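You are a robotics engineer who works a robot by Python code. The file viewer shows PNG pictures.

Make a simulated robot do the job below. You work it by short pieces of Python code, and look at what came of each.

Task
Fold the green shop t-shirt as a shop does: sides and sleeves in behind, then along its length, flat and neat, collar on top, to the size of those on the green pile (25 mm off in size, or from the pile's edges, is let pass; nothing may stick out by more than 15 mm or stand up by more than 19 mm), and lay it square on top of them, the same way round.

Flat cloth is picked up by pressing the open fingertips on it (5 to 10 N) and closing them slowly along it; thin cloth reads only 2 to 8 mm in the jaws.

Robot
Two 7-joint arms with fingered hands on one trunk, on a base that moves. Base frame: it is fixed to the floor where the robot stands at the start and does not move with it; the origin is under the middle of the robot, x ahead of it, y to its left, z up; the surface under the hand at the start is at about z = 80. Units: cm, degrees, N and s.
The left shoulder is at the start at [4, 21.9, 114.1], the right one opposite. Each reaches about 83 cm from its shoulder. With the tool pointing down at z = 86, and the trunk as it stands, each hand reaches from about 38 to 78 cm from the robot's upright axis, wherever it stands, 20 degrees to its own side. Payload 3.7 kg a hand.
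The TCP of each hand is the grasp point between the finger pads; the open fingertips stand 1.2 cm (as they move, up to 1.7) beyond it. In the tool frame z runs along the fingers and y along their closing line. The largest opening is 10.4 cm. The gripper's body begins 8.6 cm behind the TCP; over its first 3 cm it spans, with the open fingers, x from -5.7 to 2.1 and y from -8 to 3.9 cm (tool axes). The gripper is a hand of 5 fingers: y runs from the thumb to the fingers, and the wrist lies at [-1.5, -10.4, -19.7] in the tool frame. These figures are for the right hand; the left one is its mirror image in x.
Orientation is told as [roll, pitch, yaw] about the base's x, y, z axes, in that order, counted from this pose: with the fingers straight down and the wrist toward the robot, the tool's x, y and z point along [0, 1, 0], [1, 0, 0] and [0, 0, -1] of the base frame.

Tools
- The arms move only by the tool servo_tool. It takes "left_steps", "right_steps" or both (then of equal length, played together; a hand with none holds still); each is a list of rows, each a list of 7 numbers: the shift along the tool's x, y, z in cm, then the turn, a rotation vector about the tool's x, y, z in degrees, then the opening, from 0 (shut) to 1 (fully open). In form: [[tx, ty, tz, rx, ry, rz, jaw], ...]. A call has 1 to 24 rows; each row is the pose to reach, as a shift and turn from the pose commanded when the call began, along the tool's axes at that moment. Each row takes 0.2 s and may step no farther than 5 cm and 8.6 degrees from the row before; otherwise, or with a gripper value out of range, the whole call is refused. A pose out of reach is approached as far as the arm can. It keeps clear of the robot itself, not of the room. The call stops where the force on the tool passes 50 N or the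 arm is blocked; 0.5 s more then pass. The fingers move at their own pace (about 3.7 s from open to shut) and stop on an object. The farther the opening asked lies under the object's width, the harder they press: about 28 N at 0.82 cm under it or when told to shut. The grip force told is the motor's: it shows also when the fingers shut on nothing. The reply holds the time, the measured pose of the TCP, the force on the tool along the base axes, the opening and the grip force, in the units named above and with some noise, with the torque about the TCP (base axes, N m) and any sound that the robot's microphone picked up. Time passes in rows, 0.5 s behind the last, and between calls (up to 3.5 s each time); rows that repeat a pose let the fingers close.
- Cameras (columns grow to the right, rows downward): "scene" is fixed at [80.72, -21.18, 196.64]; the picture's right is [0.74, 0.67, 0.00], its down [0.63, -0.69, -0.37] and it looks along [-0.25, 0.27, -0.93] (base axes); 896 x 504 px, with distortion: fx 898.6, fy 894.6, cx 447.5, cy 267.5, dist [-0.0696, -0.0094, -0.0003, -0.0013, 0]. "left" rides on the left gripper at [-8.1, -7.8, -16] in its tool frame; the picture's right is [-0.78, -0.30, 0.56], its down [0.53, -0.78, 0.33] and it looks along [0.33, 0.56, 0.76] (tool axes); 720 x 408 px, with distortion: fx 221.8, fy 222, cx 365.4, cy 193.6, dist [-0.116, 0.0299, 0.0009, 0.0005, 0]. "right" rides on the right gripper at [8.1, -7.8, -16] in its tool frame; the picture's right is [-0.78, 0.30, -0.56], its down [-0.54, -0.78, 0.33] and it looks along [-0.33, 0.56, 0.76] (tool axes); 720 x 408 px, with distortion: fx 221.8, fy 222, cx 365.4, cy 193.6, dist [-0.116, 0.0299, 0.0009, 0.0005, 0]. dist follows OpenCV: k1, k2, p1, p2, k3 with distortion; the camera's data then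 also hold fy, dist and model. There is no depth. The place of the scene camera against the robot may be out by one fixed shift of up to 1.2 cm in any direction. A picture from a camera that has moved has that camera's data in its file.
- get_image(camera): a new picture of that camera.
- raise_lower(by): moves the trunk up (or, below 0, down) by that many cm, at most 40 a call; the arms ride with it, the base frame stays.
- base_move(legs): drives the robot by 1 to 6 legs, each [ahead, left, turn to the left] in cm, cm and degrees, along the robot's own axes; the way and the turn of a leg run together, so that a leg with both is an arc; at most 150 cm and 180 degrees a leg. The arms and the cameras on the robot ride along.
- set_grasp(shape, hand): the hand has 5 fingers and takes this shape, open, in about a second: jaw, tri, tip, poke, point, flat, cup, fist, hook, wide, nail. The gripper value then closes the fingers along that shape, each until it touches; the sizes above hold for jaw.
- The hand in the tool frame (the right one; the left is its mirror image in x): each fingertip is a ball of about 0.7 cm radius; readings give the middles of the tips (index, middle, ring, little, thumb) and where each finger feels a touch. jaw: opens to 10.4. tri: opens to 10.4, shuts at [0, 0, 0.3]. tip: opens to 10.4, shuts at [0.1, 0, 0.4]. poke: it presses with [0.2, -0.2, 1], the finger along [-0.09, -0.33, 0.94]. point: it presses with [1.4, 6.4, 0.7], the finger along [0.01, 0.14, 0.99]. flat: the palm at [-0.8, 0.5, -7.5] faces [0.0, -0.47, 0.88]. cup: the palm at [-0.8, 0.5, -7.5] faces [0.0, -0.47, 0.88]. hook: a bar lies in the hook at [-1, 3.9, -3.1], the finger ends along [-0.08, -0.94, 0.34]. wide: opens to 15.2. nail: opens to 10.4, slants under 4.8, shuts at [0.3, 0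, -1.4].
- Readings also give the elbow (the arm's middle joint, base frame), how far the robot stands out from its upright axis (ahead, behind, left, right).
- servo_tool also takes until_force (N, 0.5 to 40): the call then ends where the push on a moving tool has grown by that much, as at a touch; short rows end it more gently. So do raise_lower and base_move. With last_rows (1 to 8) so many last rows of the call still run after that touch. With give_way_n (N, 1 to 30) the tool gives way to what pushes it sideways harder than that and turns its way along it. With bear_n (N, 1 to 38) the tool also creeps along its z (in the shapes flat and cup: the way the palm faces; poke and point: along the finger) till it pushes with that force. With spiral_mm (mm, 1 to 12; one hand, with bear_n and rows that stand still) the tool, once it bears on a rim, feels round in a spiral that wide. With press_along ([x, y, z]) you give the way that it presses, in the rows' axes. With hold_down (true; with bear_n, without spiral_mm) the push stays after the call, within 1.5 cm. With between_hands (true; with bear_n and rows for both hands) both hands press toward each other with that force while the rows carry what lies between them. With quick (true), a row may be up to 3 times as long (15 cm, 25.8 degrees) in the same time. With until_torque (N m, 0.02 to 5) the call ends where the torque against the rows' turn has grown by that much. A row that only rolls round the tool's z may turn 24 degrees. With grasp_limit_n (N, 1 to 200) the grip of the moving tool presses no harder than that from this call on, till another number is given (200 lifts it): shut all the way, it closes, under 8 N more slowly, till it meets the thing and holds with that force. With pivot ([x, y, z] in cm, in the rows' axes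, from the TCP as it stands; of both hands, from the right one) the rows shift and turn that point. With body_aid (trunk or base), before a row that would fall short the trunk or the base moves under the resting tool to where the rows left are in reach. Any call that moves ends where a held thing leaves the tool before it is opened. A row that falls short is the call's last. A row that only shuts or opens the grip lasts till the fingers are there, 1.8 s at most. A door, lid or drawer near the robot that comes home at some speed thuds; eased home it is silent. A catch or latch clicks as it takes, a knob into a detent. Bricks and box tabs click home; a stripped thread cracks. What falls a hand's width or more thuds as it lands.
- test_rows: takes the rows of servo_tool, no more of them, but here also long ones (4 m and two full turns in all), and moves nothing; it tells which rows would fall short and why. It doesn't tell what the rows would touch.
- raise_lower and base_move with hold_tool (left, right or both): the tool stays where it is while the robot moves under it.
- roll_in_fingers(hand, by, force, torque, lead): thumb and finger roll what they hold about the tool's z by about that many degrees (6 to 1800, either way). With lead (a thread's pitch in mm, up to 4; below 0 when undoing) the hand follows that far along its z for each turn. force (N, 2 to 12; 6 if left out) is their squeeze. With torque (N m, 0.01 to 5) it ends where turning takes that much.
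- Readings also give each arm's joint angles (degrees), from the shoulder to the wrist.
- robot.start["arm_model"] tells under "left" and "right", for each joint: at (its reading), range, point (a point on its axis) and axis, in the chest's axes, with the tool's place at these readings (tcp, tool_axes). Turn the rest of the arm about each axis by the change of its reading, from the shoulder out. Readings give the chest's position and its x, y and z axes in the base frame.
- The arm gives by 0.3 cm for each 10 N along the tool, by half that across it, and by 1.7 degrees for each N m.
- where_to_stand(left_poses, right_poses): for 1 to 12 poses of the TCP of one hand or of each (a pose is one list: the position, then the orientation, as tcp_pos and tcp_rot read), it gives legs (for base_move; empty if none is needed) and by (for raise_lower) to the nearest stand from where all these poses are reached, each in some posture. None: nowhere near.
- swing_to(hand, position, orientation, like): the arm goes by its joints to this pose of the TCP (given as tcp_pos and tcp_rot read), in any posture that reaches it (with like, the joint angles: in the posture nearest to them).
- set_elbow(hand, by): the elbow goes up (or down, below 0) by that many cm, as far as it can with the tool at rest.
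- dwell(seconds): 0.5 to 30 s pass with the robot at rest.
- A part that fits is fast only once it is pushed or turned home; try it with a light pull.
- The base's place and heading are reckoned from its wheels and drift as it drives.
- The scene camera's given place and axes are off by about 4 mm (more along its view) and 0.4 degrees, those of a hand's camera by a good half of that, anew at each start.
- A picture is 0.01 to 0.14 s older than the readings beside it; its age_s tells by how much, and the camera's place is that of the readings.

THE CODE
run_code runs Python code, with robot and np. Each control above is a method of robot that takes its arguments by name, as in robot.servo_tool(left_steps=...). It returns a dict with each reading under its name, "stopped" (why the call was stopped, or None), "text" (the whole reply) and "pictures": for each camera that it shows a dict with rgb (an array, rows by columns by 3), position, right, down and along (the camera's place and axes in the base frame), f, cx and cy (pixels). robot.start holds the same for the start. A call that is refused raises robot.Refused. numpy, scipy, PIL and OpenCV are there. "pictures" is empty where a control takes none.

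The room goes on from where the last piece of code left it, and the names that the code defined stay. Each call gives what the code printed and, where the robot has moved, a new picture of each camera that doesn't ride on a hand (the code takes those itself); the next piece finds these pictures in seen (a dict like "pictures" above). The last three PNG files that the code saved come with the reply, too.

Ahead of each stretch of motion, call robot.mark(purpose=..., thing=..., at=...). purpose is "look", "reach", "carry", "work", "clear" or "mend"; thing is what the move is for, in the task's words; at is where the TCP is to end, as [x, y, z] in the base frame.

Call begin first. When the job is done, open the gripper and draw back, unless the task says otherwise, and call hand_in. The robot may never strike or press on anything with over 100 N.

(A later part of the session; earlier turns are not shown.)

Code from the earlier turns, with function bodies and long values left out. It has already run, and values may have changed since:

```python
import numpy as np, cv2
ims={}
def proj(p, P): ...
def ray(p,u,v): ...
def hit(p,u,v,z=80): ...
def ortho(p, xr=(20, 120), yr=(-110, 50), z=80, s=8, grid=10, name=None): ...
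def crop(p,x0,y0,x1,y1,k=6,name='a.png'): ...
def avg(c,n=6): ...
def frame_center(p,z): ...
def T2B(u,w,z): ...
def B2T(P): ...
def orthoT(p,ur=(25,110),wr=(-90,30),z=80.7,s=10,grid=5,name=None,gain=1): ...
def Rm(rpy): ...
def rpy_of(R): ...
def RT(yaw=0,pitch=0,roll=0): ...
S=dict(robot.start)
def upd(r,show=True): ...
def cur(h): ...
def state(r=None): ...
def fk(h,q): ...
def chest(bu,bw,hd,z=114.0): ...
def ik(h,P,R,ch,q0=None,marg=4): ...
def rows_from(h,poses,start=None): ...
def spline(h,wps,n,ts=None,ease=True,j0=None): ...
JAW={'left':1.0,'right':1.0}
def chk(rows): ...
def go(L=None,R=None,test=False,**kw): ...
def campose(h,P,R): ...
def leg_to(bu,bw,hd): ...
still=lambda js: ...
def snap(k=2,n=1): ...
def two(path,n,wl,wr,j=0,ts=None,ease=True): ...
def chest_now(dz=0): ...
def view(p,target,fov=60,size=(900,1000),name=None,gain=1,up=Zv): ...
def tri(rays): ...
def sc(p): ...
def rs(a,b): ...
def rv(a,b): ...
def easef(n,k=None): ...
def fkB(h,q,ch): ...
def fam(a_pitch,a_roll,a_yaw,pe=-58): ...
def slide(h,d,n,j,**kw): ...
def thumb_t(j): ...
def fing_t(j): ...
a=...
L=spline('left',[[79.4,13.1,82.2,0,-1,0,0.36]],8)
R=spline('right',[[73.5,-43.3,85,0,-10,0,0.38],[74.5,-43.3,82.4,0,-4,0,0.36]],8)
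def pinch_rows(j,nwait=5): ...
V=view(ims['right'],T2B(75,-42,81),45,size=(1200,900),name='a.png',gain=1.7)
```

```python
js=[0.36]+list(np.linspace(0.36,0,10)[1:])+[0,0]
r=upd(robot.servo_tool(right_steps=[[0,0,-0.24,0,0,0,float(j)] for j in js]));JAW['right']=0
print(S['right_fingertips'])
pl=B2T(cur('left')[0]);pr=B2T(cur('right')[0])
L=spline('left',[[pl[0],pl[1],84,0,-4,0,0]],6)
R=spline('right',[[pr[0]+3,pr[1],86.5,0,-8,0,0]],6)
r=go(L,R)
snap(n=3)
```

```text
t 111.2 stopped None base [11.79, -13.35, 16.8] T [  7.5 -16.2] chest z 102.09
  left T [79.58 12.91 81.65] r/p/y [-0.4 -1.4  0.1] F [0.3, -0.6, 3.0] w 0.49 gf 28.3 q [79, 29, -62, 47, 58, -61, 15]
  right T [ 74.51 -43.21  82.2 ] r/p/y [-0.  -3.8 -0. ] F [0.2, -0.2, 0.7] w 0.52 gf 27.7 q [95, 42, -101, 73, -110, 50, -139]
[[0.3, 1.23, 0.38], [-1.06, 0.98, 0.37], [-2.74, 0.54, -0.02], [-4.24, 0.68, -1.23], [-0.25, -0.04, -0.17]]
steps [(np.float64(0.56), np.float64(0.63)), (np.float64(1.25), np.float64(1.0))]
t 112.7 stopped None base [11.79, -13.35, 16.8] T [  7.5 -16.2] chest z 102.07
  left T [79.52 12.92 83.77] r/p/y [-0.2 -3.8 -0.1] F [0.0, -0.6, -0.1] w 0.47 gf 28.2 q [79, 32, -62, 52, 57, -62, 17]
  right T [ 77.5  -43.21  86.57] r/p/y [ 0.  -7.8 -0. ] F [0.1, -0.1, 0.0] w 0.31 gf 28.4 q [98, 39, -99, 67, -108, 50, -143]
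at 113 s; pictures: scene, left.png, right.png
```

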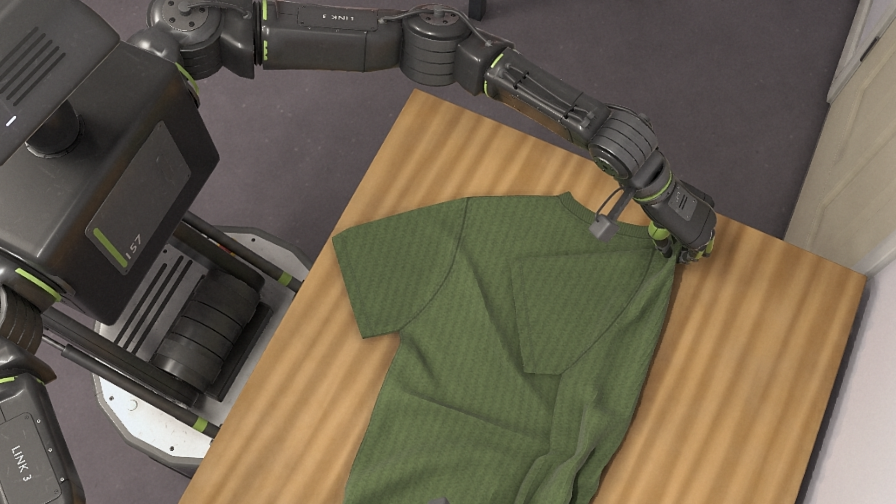

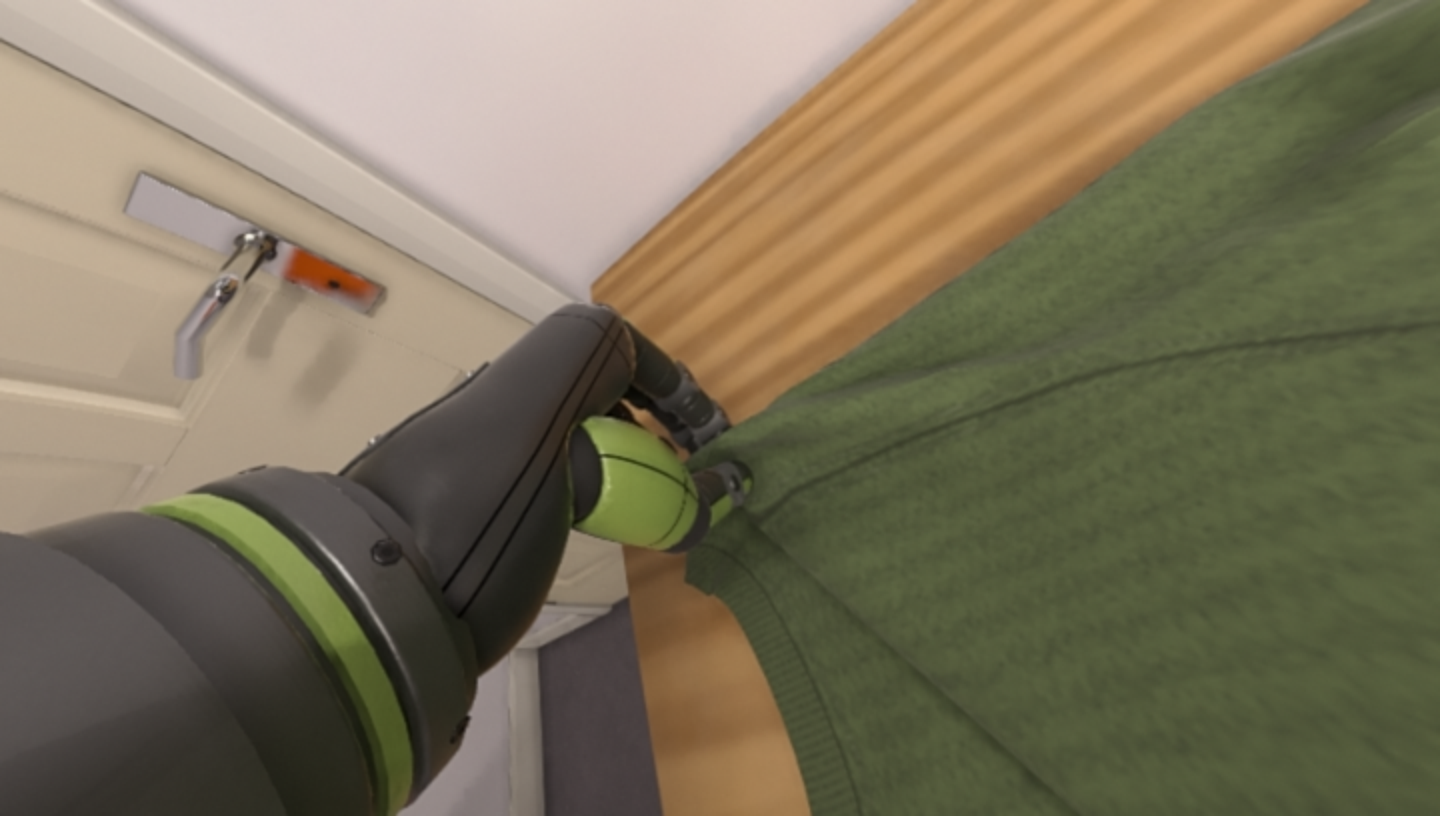

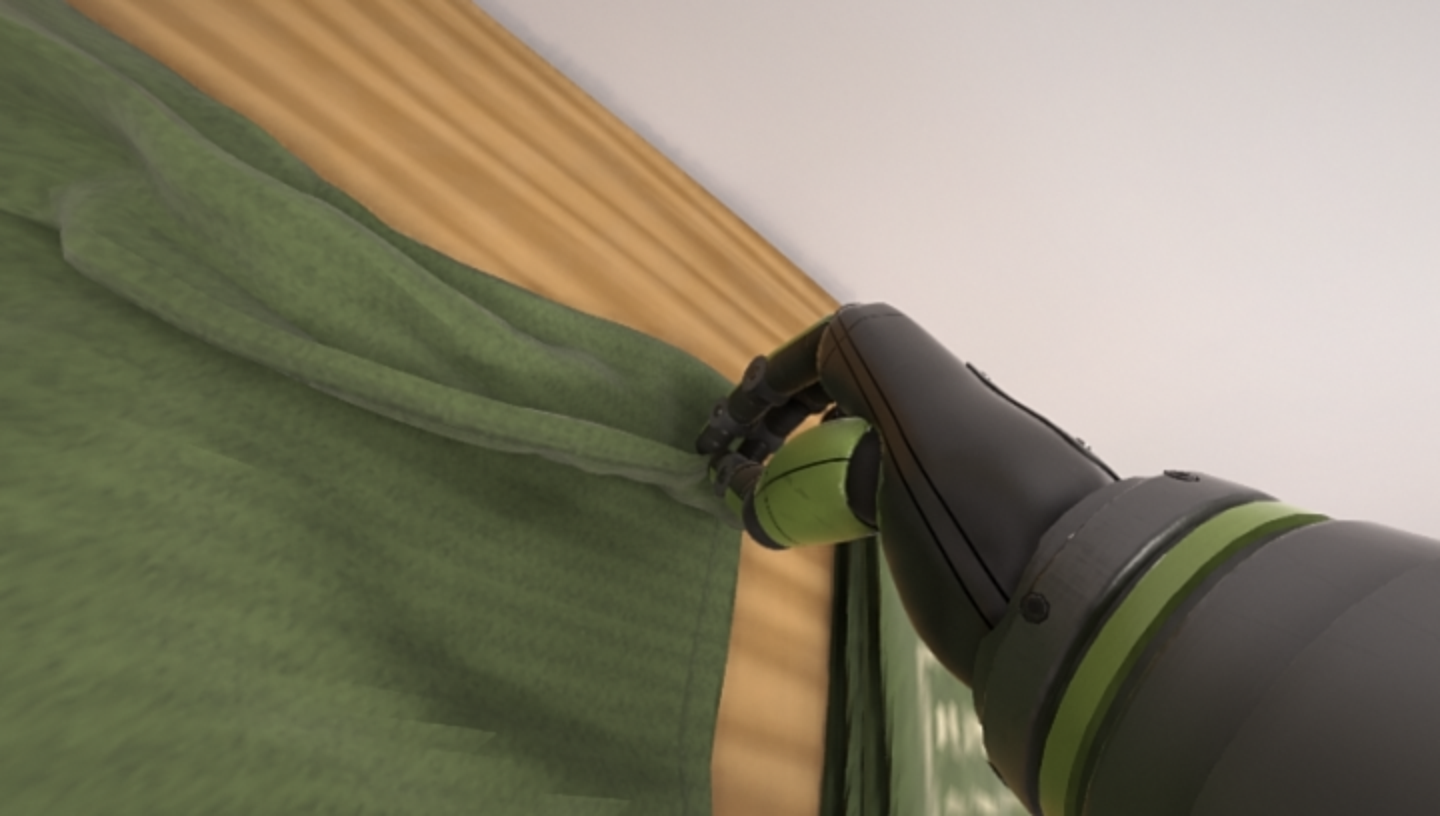

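```python
L=spline('left',[[81,14.5,86,0,-10,0,0]],12)
R=spline('right',[[83,-43.5,92,0,-18,0,0],[87,-43.8,95,0,-27,0,0]],12)
a=robot.test_rows(left_steps=rows_from('left',L),right_steps=rows_from('right',R));print(a['text'].split('\n')[:2])
if 'fall short' not in a['text']:
    r=go(L,R)
    print(np.linalg.norm(cur('left')[0]-cur('right')[0]))
    snap(n=2)
    orthoT(sc(avg('scene',2)),name='a.png',wr=(-50,30),ur=(25,100),s=12)
```

```text
['every row is in reach', 'left fingertips at the last pose, as now bent (base frame): [[74.8, 37.3, 85.9], [74.3, 38.5, 85.8], [73.3, 39.9, 86.1], [72.7, 41.3, 87.3], [73.1, 36.9, 85.9]]']
steps [(np.float64(0.35), np.float64(0.69)), (np.float64(1.42), np.float64(2.52))]
t 116.3 stopped None base [11.79, -13.35, 16.8] T [  7.5 -16.2] chest z 102.07
  left T [81.05 14.45 86.03] r/p/y [ -0.  -10.    0.1] F [0.2, -0.9, -0.4] w 0.47 gf 27.9 q [79, 33, -60, 53, 55, -58, 17]
  right T [ 86.93 -43.88  94.99] r/p/y [  0.1 -27.1  -0.3] F [-0.2, 0.3, -0.1] w 0.31 gf 28.5 q [98, 30, -95, 47, -113, 34, -147]
59.30750374109502
at 117 s; pictures: scene, left.png, right.png, a.png
```

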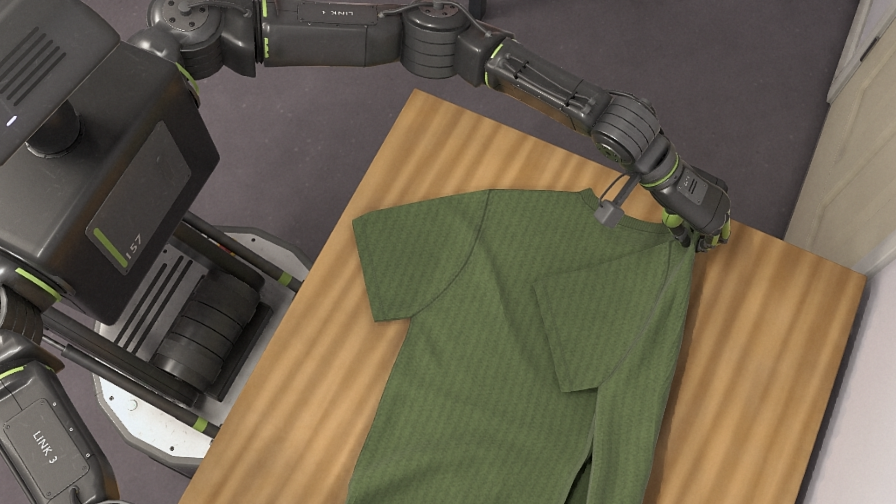

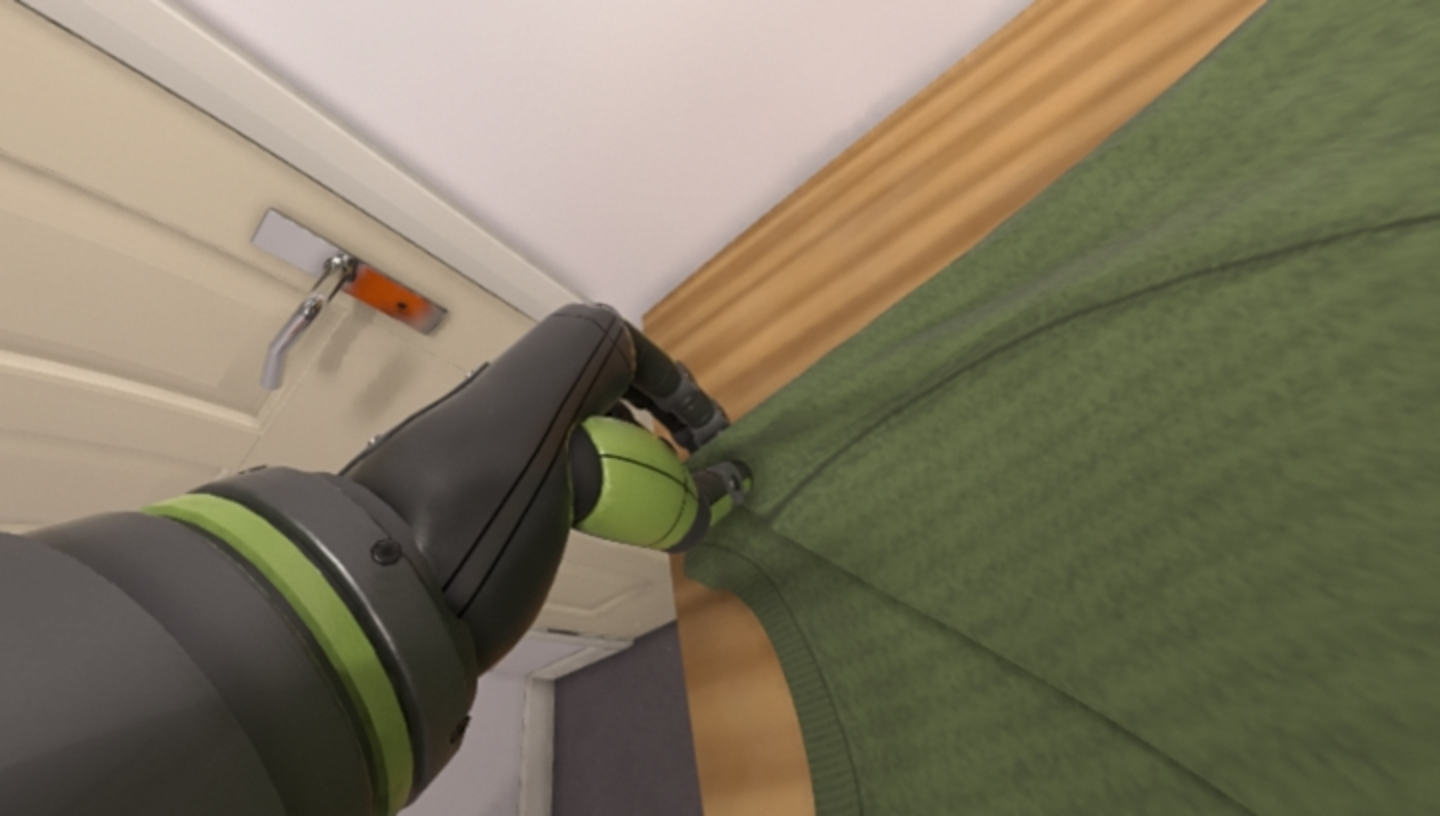

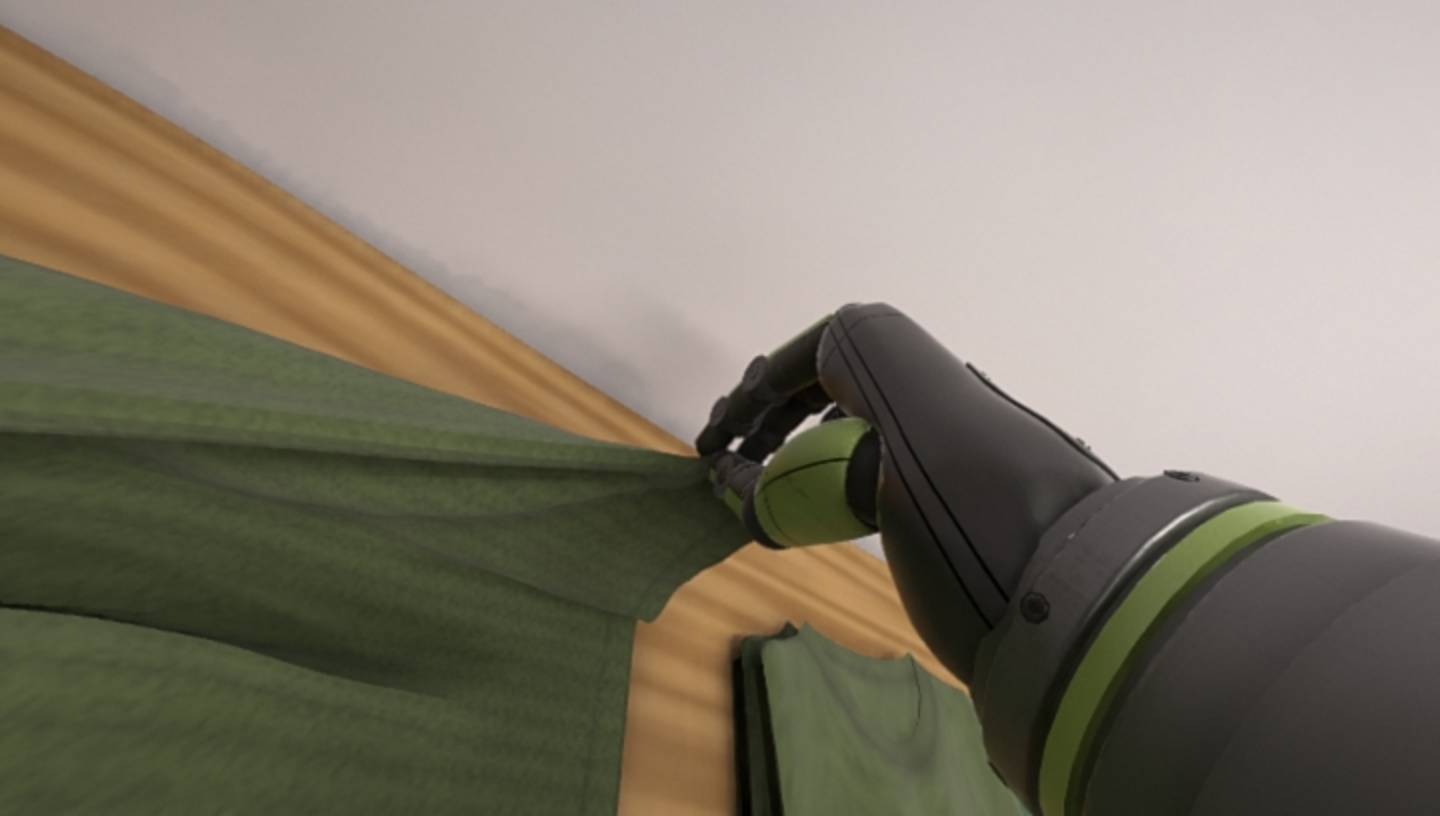

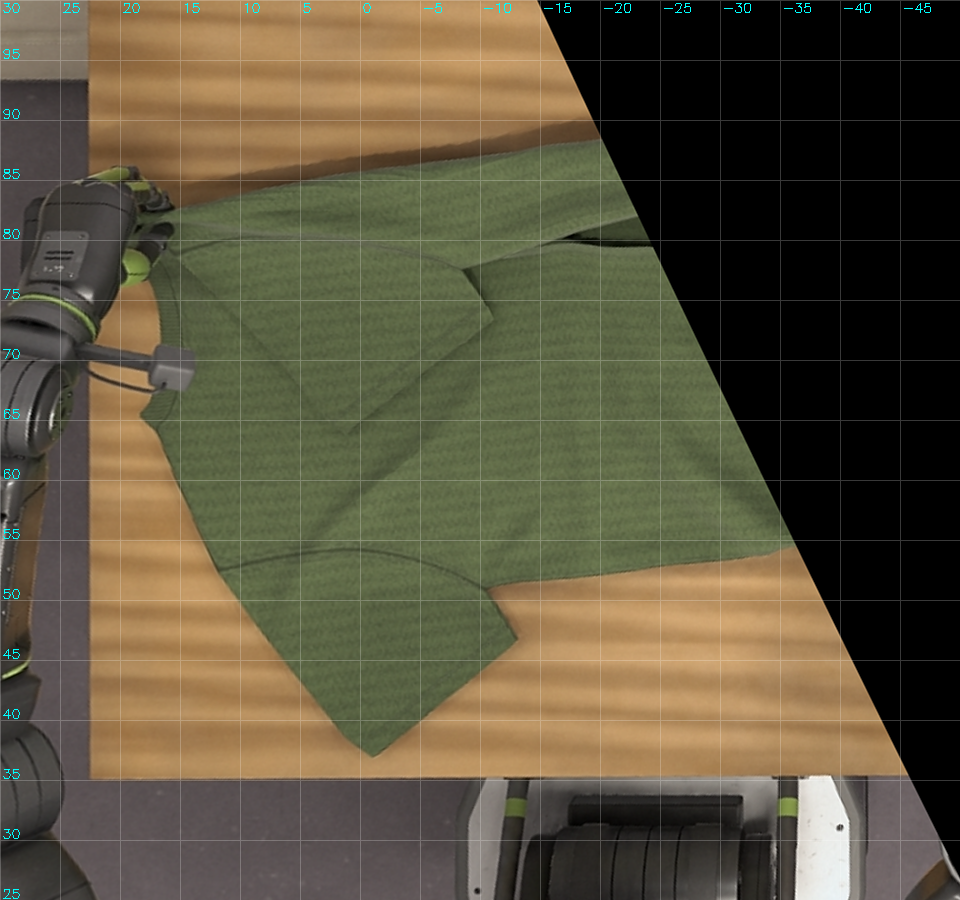

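```python
s_=sc(avg('scene',1))
def scr(px,base):
    o=B2T(s_['position'])-[base[0],base[1],0];return (o,B2T(ray(s_,*px)))
print('chest corner',tri([scr((218,160),(7.5,-16.2)),scr((110,125),(-8.6,-18.7))]))
p=ims['right']
for nm,a in dict(corner=(650,620),seam_mid=(420,565),seam_l=(230,490),pleat0=(0,605),pleat1=(440,700),hem1=(630,700),hem2=(618,812)).items():
    d=ray(p,a[0]/2,a[1]/2);o=B2T(p['position']);d=B2T(d)
    print(nm,[(o+d*(u-o[0])/d[0]).round(1) for u in(84,86,88)],B2T(hit(p,a[0]/2,a[1]/2,80.8)).round(1))
V=view(ims['right'],T2B(86,-35,86),75,size=(1400,900),name='a.png',gain=1.9)
```

```text
chest corner (array([12.04646119, 12.03093421, 90.6822507 ]), np.float64(0.36680961983798255))
corner [array([ 84. , -45.8,  87. ]), array([ 86. , -47.6,  83.7]), array([ 88. , -49.3,  80.4])] [ 87.8 -49.1  80.8]
seam_mid [array([ 84. , -35.5,  83.5]), array([ 86. , -35.4,  79.6]), array([ 88. , -35.3,  75.6])] [ 85.4 -35.4  80.8]
seam_l [array([ 84. , -27.5,  82.9]), array([ 86. , -26. ,  78.9]), array([ 88. , -24.5,  74.8])] [ 85.  -26.7  80.8]
pleat0 [array([ 84. , -20.5,  67.3]), array([ 86. , -17.7,  60.4]), array([ 88. , -15. ,  53.6])] [ 80.  -25.9  80.8]
pleat1 [array([ 84. , -41. ,  67.9]), array([ 86. , -41.9,  61.2]), array([ 88. , -42.8,  54.4])] [ 80.2 -39.2  80.8]
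hem1 [array([ 84. , -50.2,  77.8]), array([ 86. , -52.7,  72.9]), array([ 88. , -55.3,  67.9])] [ 82.8 -48.6  80.8]
hem2 [array([ 84. , -65. ,  50.4]), array([ 86. , -70.1,  40.6]), array([ 88. , -75.3,  30.8])] [ 77.8 -49.   80.8]
at 117 s; pictures: a.png
```

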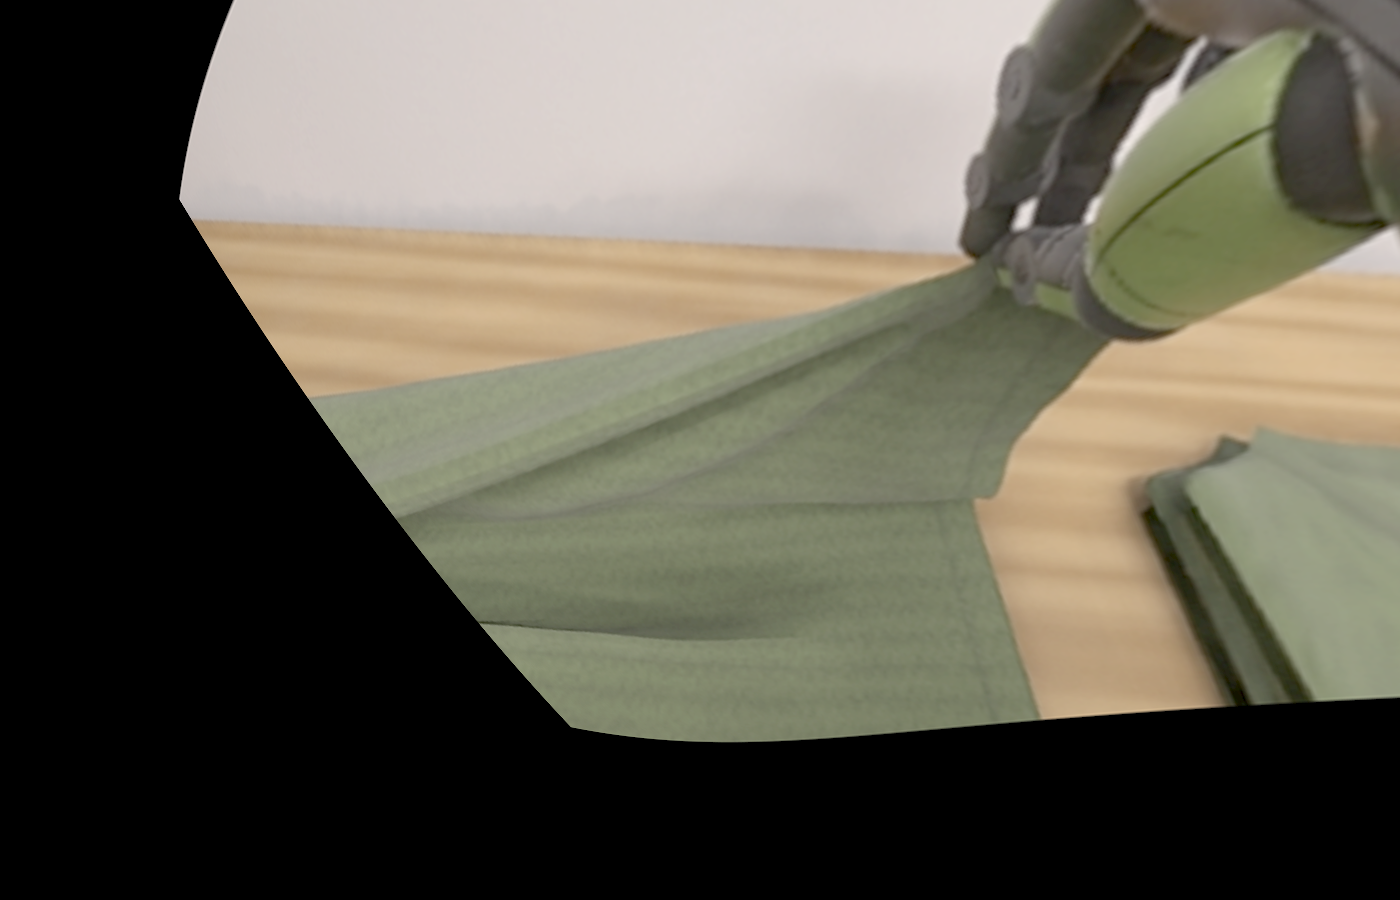

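```python
r=upd(robot.base_move(legs=[leg_to(16.5,-16.2,0)],hold_tool='both'))
L=spline('left',[[82.5,14.8,85.5,0,-8,0,0]],9)
R=spline('right',[[93,-43.2,94,0,-25,0,0]],9)
a=robot.test_rows(left_steps=rows_from('left',L),right_steps=rows_from('right',R));print(a['text'].split('\n')[:2])
if 'fall short' not in a['text']:
    r=go(L,R)
    print(np.linalg.norm(cur('left')[0]-cur('right')[0]))
    snap(n=3)
    orthoT(sc(avg('scene',2)),name='left.png',wr=(-50,30),ur=(25,100),s=12)
    V=view(ims['right'],T2B(90,-35,85),80,size=(1400,900),name='a.png',gain=1.9)
```

```text
t 119.5 stopped None base [20.52, -11.41, 16.5] T [ 16.4 -16.8] chest z 102.14
  left T [80.94 14.49 86.05] r/p/y [  0.3 -10.1   0.1] F [0.3, -0.8, -0.3] w 0.47 gf 28.3 q [72, 50, -60, 85, 52, -64, 33]
  right T [ 86.85 -43.93  94.94] r/p/y [  0.1 -27.1  -0.4] F [-0.3, 0.1, 0.0] w 0.31 gf 28.2 q [101, 47, -96, 82, -131, 44, -124]
['every row is in reach', 'left fingertips at the last pose, as now bent (base frame): [[76.1, 38.0, 85.3], [75.7, 39.2, 85.2], [74.7, 40.6, 85.5], [74.0, 42.0, 86.8], [74.4, 37.6, 85.3]]']
steps [(np.float64(0.27), np.float64(0.34)), (np.float64(0.99), np.float64(0.34))]
t 121.7 stopped None base [20.52, -11.41, 16.5] T [ 16.4 -16.8] chest z 102.14
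  left T [82.47 14.79 85.48] r/p/y [-0.1 -8.1  0.1] F [0.3, -0.9, -0.3] w 0.47 gf 28.1 q [74, 47, -60, 79, 54, -64, 29]
  right T [ 92.97 -43.22  94.03] r/p/y [ -0.1 -25.1   0. ] F [-0.2, 0.2, -0.1] w 0.31 gf 28.4 q [99, 34, -96, 59, -119, 38, -139]
59.56481763591658
at 122 s; pictures: scene, right.png, left.png, a.png
```

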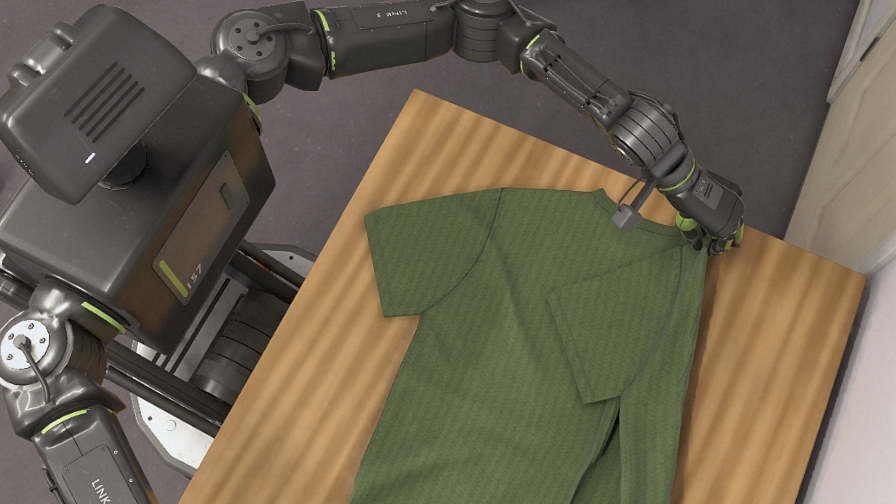

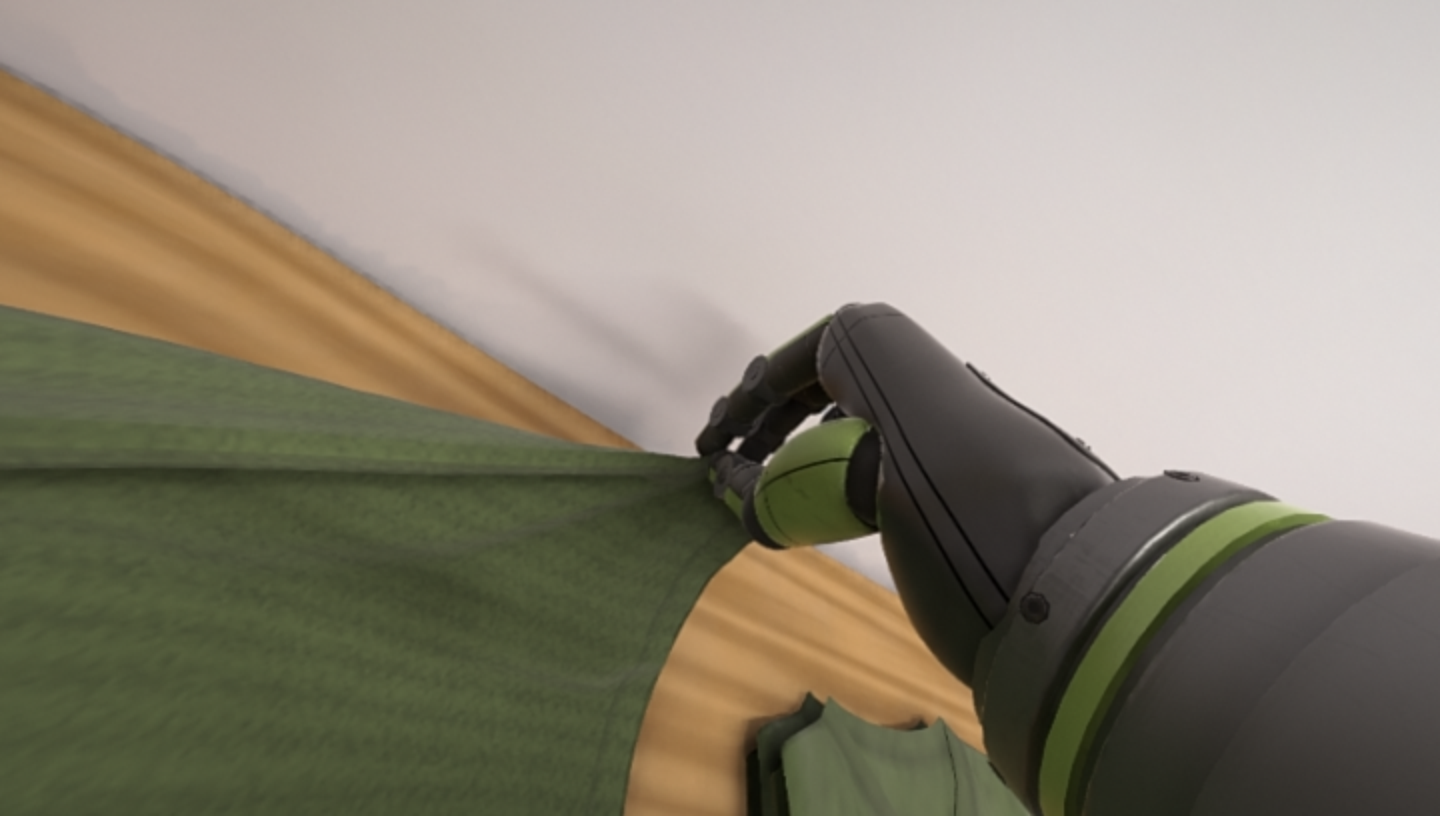

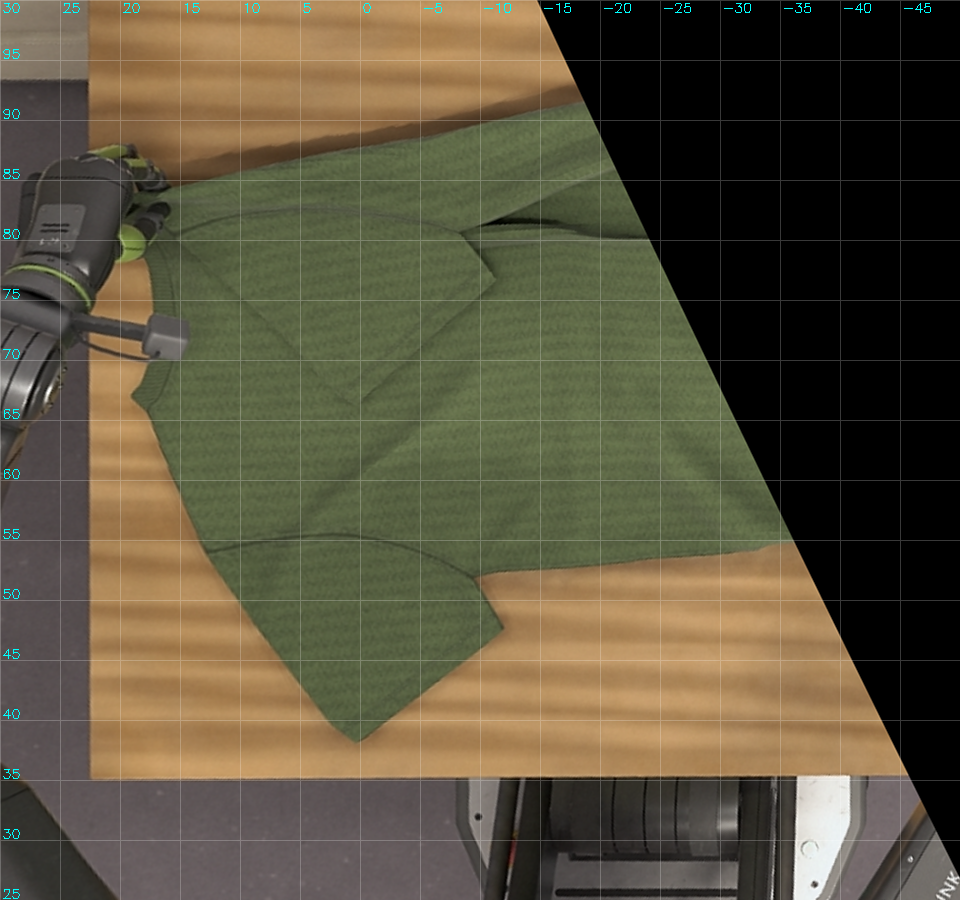

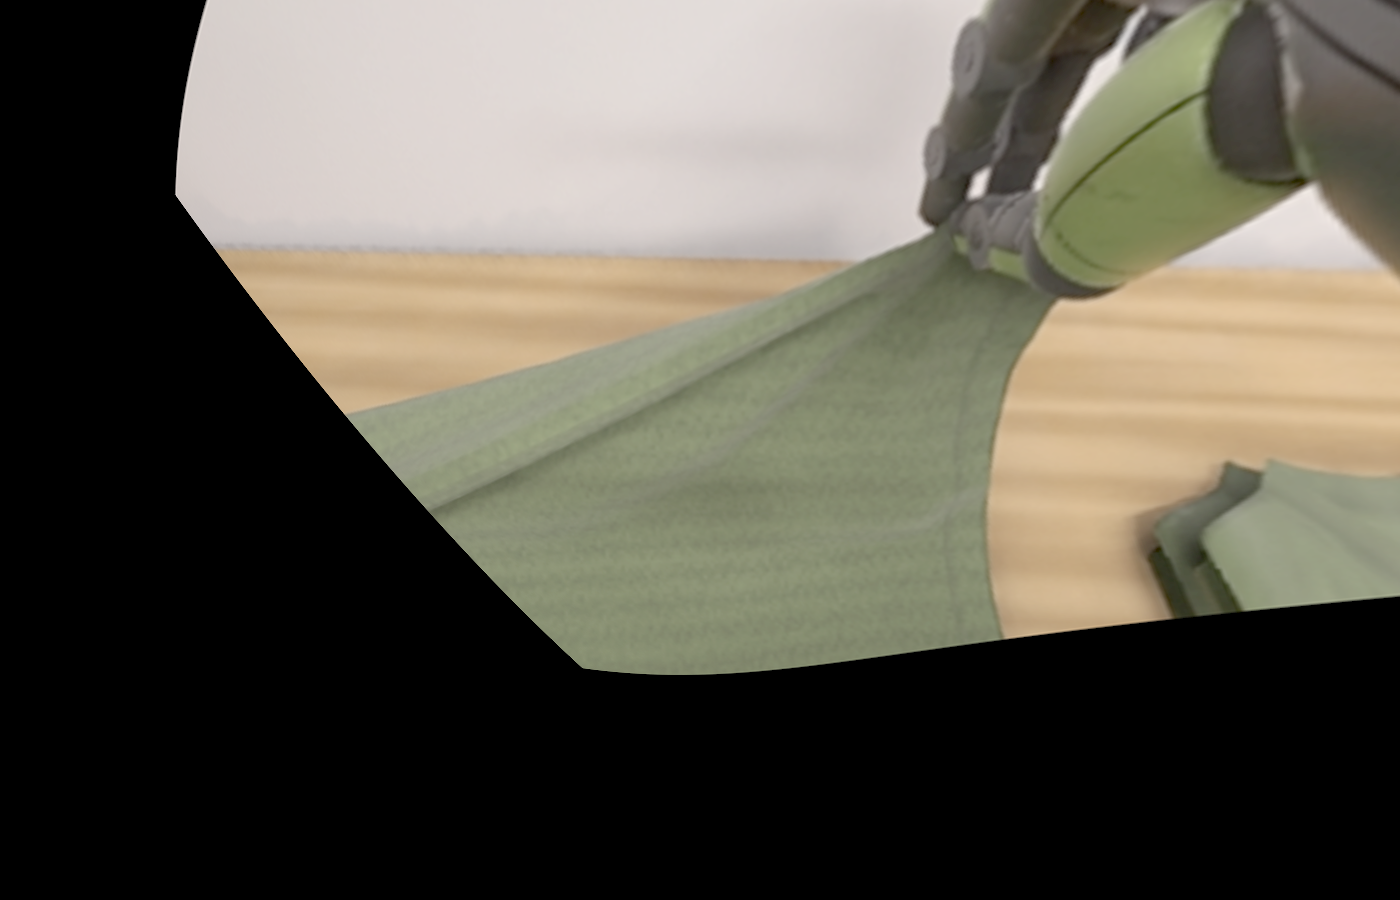

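```python
robot.mark(purpose='work',thing='green t-shirt: fold the first side in to its line',at=[float(v) for v in T2B(86.3,-44.5,83.2)])
L=spline('left',[[84,14.8,83.8,0,-7,0,0],[84.2,14.8,83.2,0,-6,0,0],[84.2,14.8,83.1,0,-5,0,0]],18,ts=[0.38,0.68,1])
R=spline('right',[[96,-43.2,89.7,0,-30,0,0],[91.5,-43.9,87.6,0,-15,0,0],[86.3,-44.5,83.2,0,0,0,0]],18,ts=[0.38,0.68,1])
print([round(np.linalg.norm(a[0]-b[0]),1) for a,b in zip(L,R)])
a=robot.test_rows(left_steps=rows_from('left',L),right_steps=rows_from('right',R));print(a['text'].split('\n')[:2])
if 'fall short' not in a['text']:
    r=go(L,R)
    snap(n=3)
    orthoT(sc(avg('scene',2)),name='left.png',wr=(-50,30),ur=(25,100),s=12)
    orthoT(ims['right'],name='a.png',wr=(-60,-10),ur=(70,105),z=81.2,s=22,gain=1.3)
```

```text
[np.float64(59.6), np.float64(59.6), np.float64(59.7), np.float64(59.7), np.float64(59.6), np.float64(59.6), np.float64(59.5), np.float64(59.5), np.float64(59.4), np.float64(59.4), np.float64(59.3), np.float64(59.3), np.float64(59.3), np.float64(59.3), np.float64(59.3), np.float64(59.3), np.float64(59.3), np.float64(59.3)]
['every row is in reach', 'left fingertips at the last pose, as now bent (base frame): [[77.7, 38.5, 82.8], [77.3, 39.7, 82.8], [76.3, 41.1, 83.1], [75.8, 42.5, 84.4], [76.1, 38.1, 83.0]]']
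steps [(np.float64(0.46), np.float64(0.23)), (np.float64(1.47), np.float64(4.34))]
t 126.2 stopped None base [20.52, -11.41, 16.5] T [ 16.4 -16.8] chest z 102.14
  left T [84.24 14.81 83.1 ] r/p/y [ 0.  -4.9 -0.2] F [0.1, -0.6, -0.1] w 0.47 gf 27.5 q [74, 42, -61, 69, 56, -64, 24]
  right T [ 86.27 -44.46  83.19] r/p/y [ 0.  0. -0.] F [0.0, 0.0, 0.3] w 0.31 gf 28.1 q [94, 34, -97, 56, -101, 54, -153]
at 126 s; pictures: scene, right.png, left.png, a.png
```

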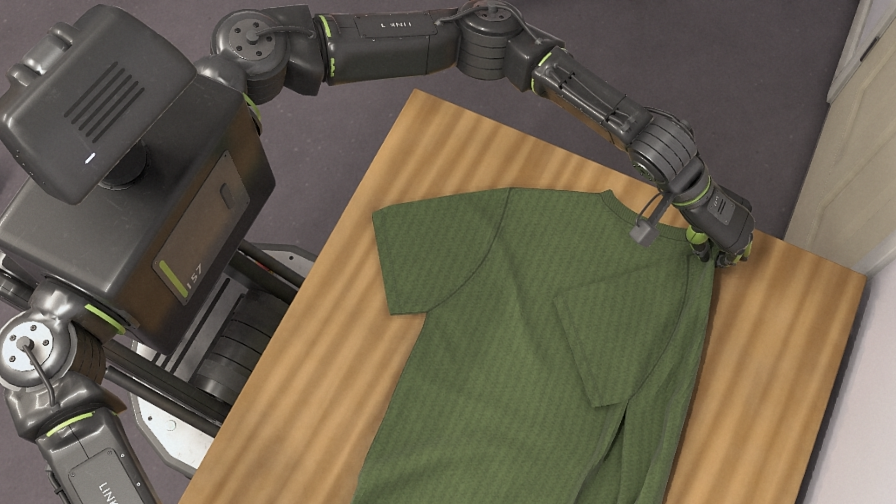

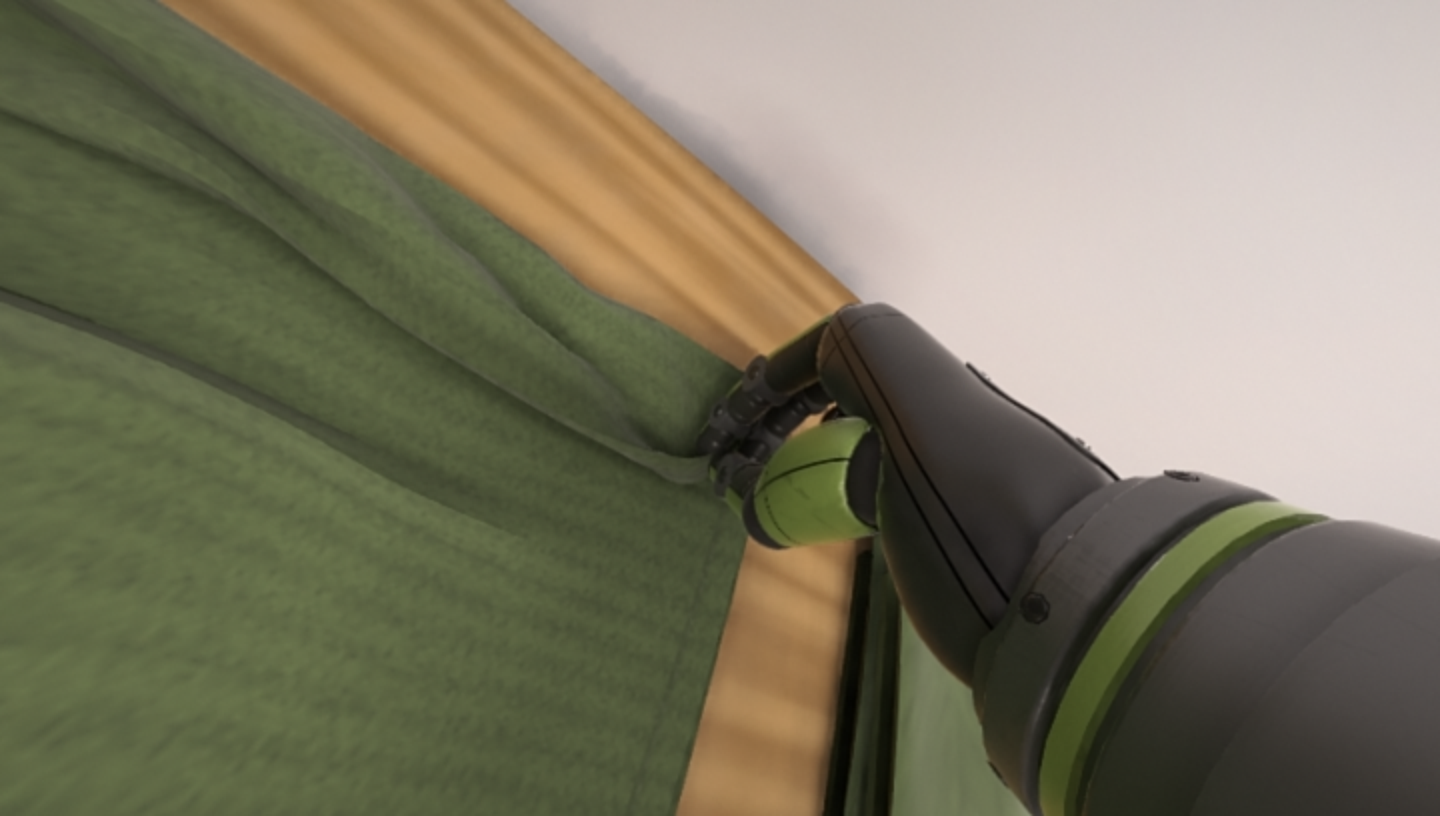

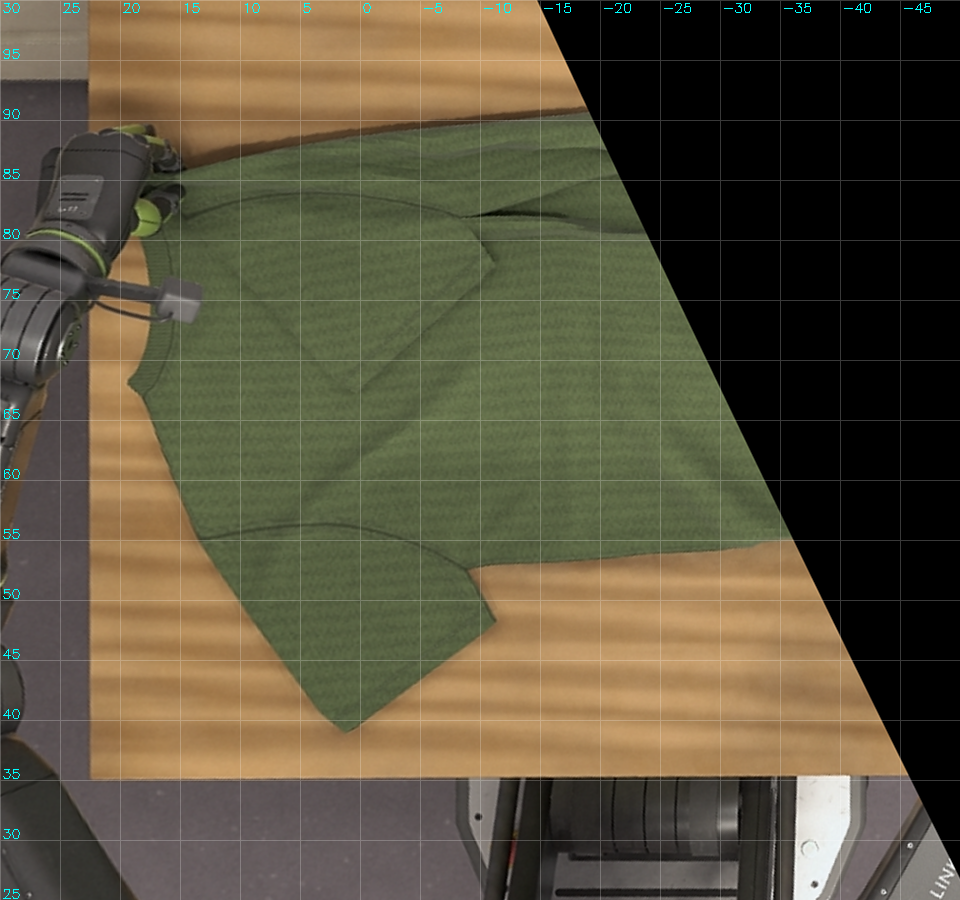

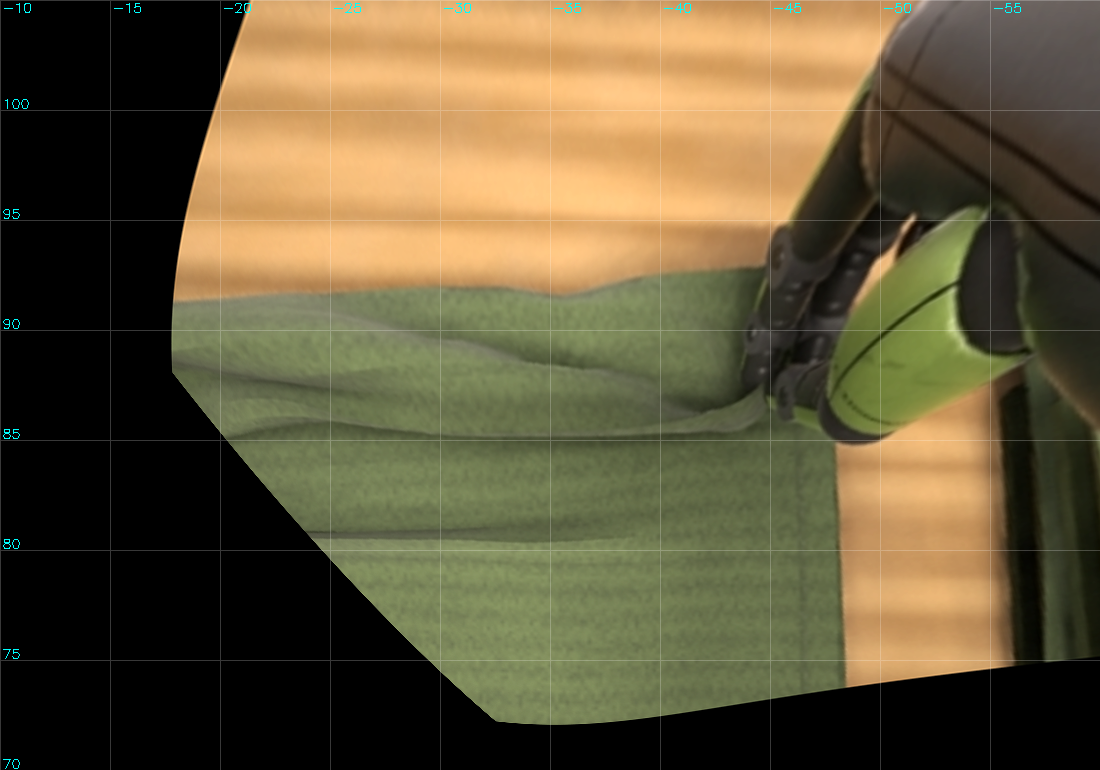

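```python
R=spline('right',[[84.5,-44.7,83.4,0,0,0,0],[83.2,-44.8,83.0,0,0,0,0]],6)
r=go(None,R)
robot.mark(purpose='clear',thing='green t-shirt: let go of the first fold',at=[float(v) for v in T2B(68,-45,98)])
R=spline('right',[[83.2,-44.8,83.0,0,0,0,0.14],[83.1,-44.8,83.3,0,0,0,0.33],[82.8,-44.8,86.5,0,0,0,0.38],[80,-45,93,0,0,0,0.36],[69,-45,98,0,0,0,0.34]],20,ts=[0.16,0.34,0.52,0.72,1],ease=False)
L=spline('left',[[84.2,14.8,83.0,0,-5,0,0.14],[85.2,14.8,83.1,0,-6,0,0.38],[88.5,14.8,84.6,0,-12,0,0.5],[86,14,92,0,-10,0,0.45],[72,10,98,0,-3,0,0.4]],20,ts=[0.16,0.34,0.55,0.75,1],ease=False)
a=robot.test_rows(left_steps=rows_from('left',L),right_steps=rows_from('right',R));print(a['text'].split('\n')[:2])
if 'fall short' not in a['text']:
    r=go(L,R)
    for c in ims: ims[c]=avg(c,3)
    orthoT(sc(ims['scene']),name='a.png',wr=(-50,30),ur=(25,100),s=12)
    orthoT(ims['right'],name='b.png',wr=(-65,0),ur=(45,105),s=15,gain=1.2)
    orthoT(ims['left'],name='c.png',wr=(-45,25),ur=(45,105),s=15,gain=1.2)
```

```text
steps [(np.float64(0.74), np.float64(0.0))]
t 127.9 stopped None base [20.52, -11.41, 16.5] T [ 16.4 -16.8] chest z 102.14
  left T [84.25 14.82 83.09] r/p/y [-0.  -4.8 -0.2] F [0.1, -0.6, -0.2] w 0.47 gf 28.2 q [74, 42, -61, 69, 56, -64, 24]
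  right T [ 83.28 -44.85  83.04] r/p/y [-0.1 -0.1 -0. ] F [0.0, 0.3, 0.6] w 0.1 gf 28.0 q [95, 41, -98, 68, -104, 55, -146]
['every row is in reach', 'left fingertips at the last pose, as now bent (base frame): [[67.3, 30.4, 97.6], [66.9, 31.5, 97.6], [65.9, 33.0, 97.9], [65.4, 34.4, 99.2], [65.7, 30.0, 97.8]]']
steps [(np.float64(4.12), np.float64(1.97)), (np.float64(2.66), np.float64(0.06))]
t 132.9 stopped None base [20.52, -11.41, 16.5] T [ 16.4 -16.8] chest z 102.09
  left T [71.93  9.92 98.  ] r/p/y [ 0.2 -3.2  0.1] F [0.3, -0.3, 0.1] w 4.19 gf 0.2 q [87, 51, -57, 98, 64, -91, 40]
  right T [ 68.92 -45.01  98.12] r/p/y [0.2 0.1 0.1] F [0.0, -0.1, 0.3] w 3.56 gf 0.0 q [115, 59, -94, 101, -98, 78, -137]
at 133 s; pictures: scene, a.png, b.png, c.png
```

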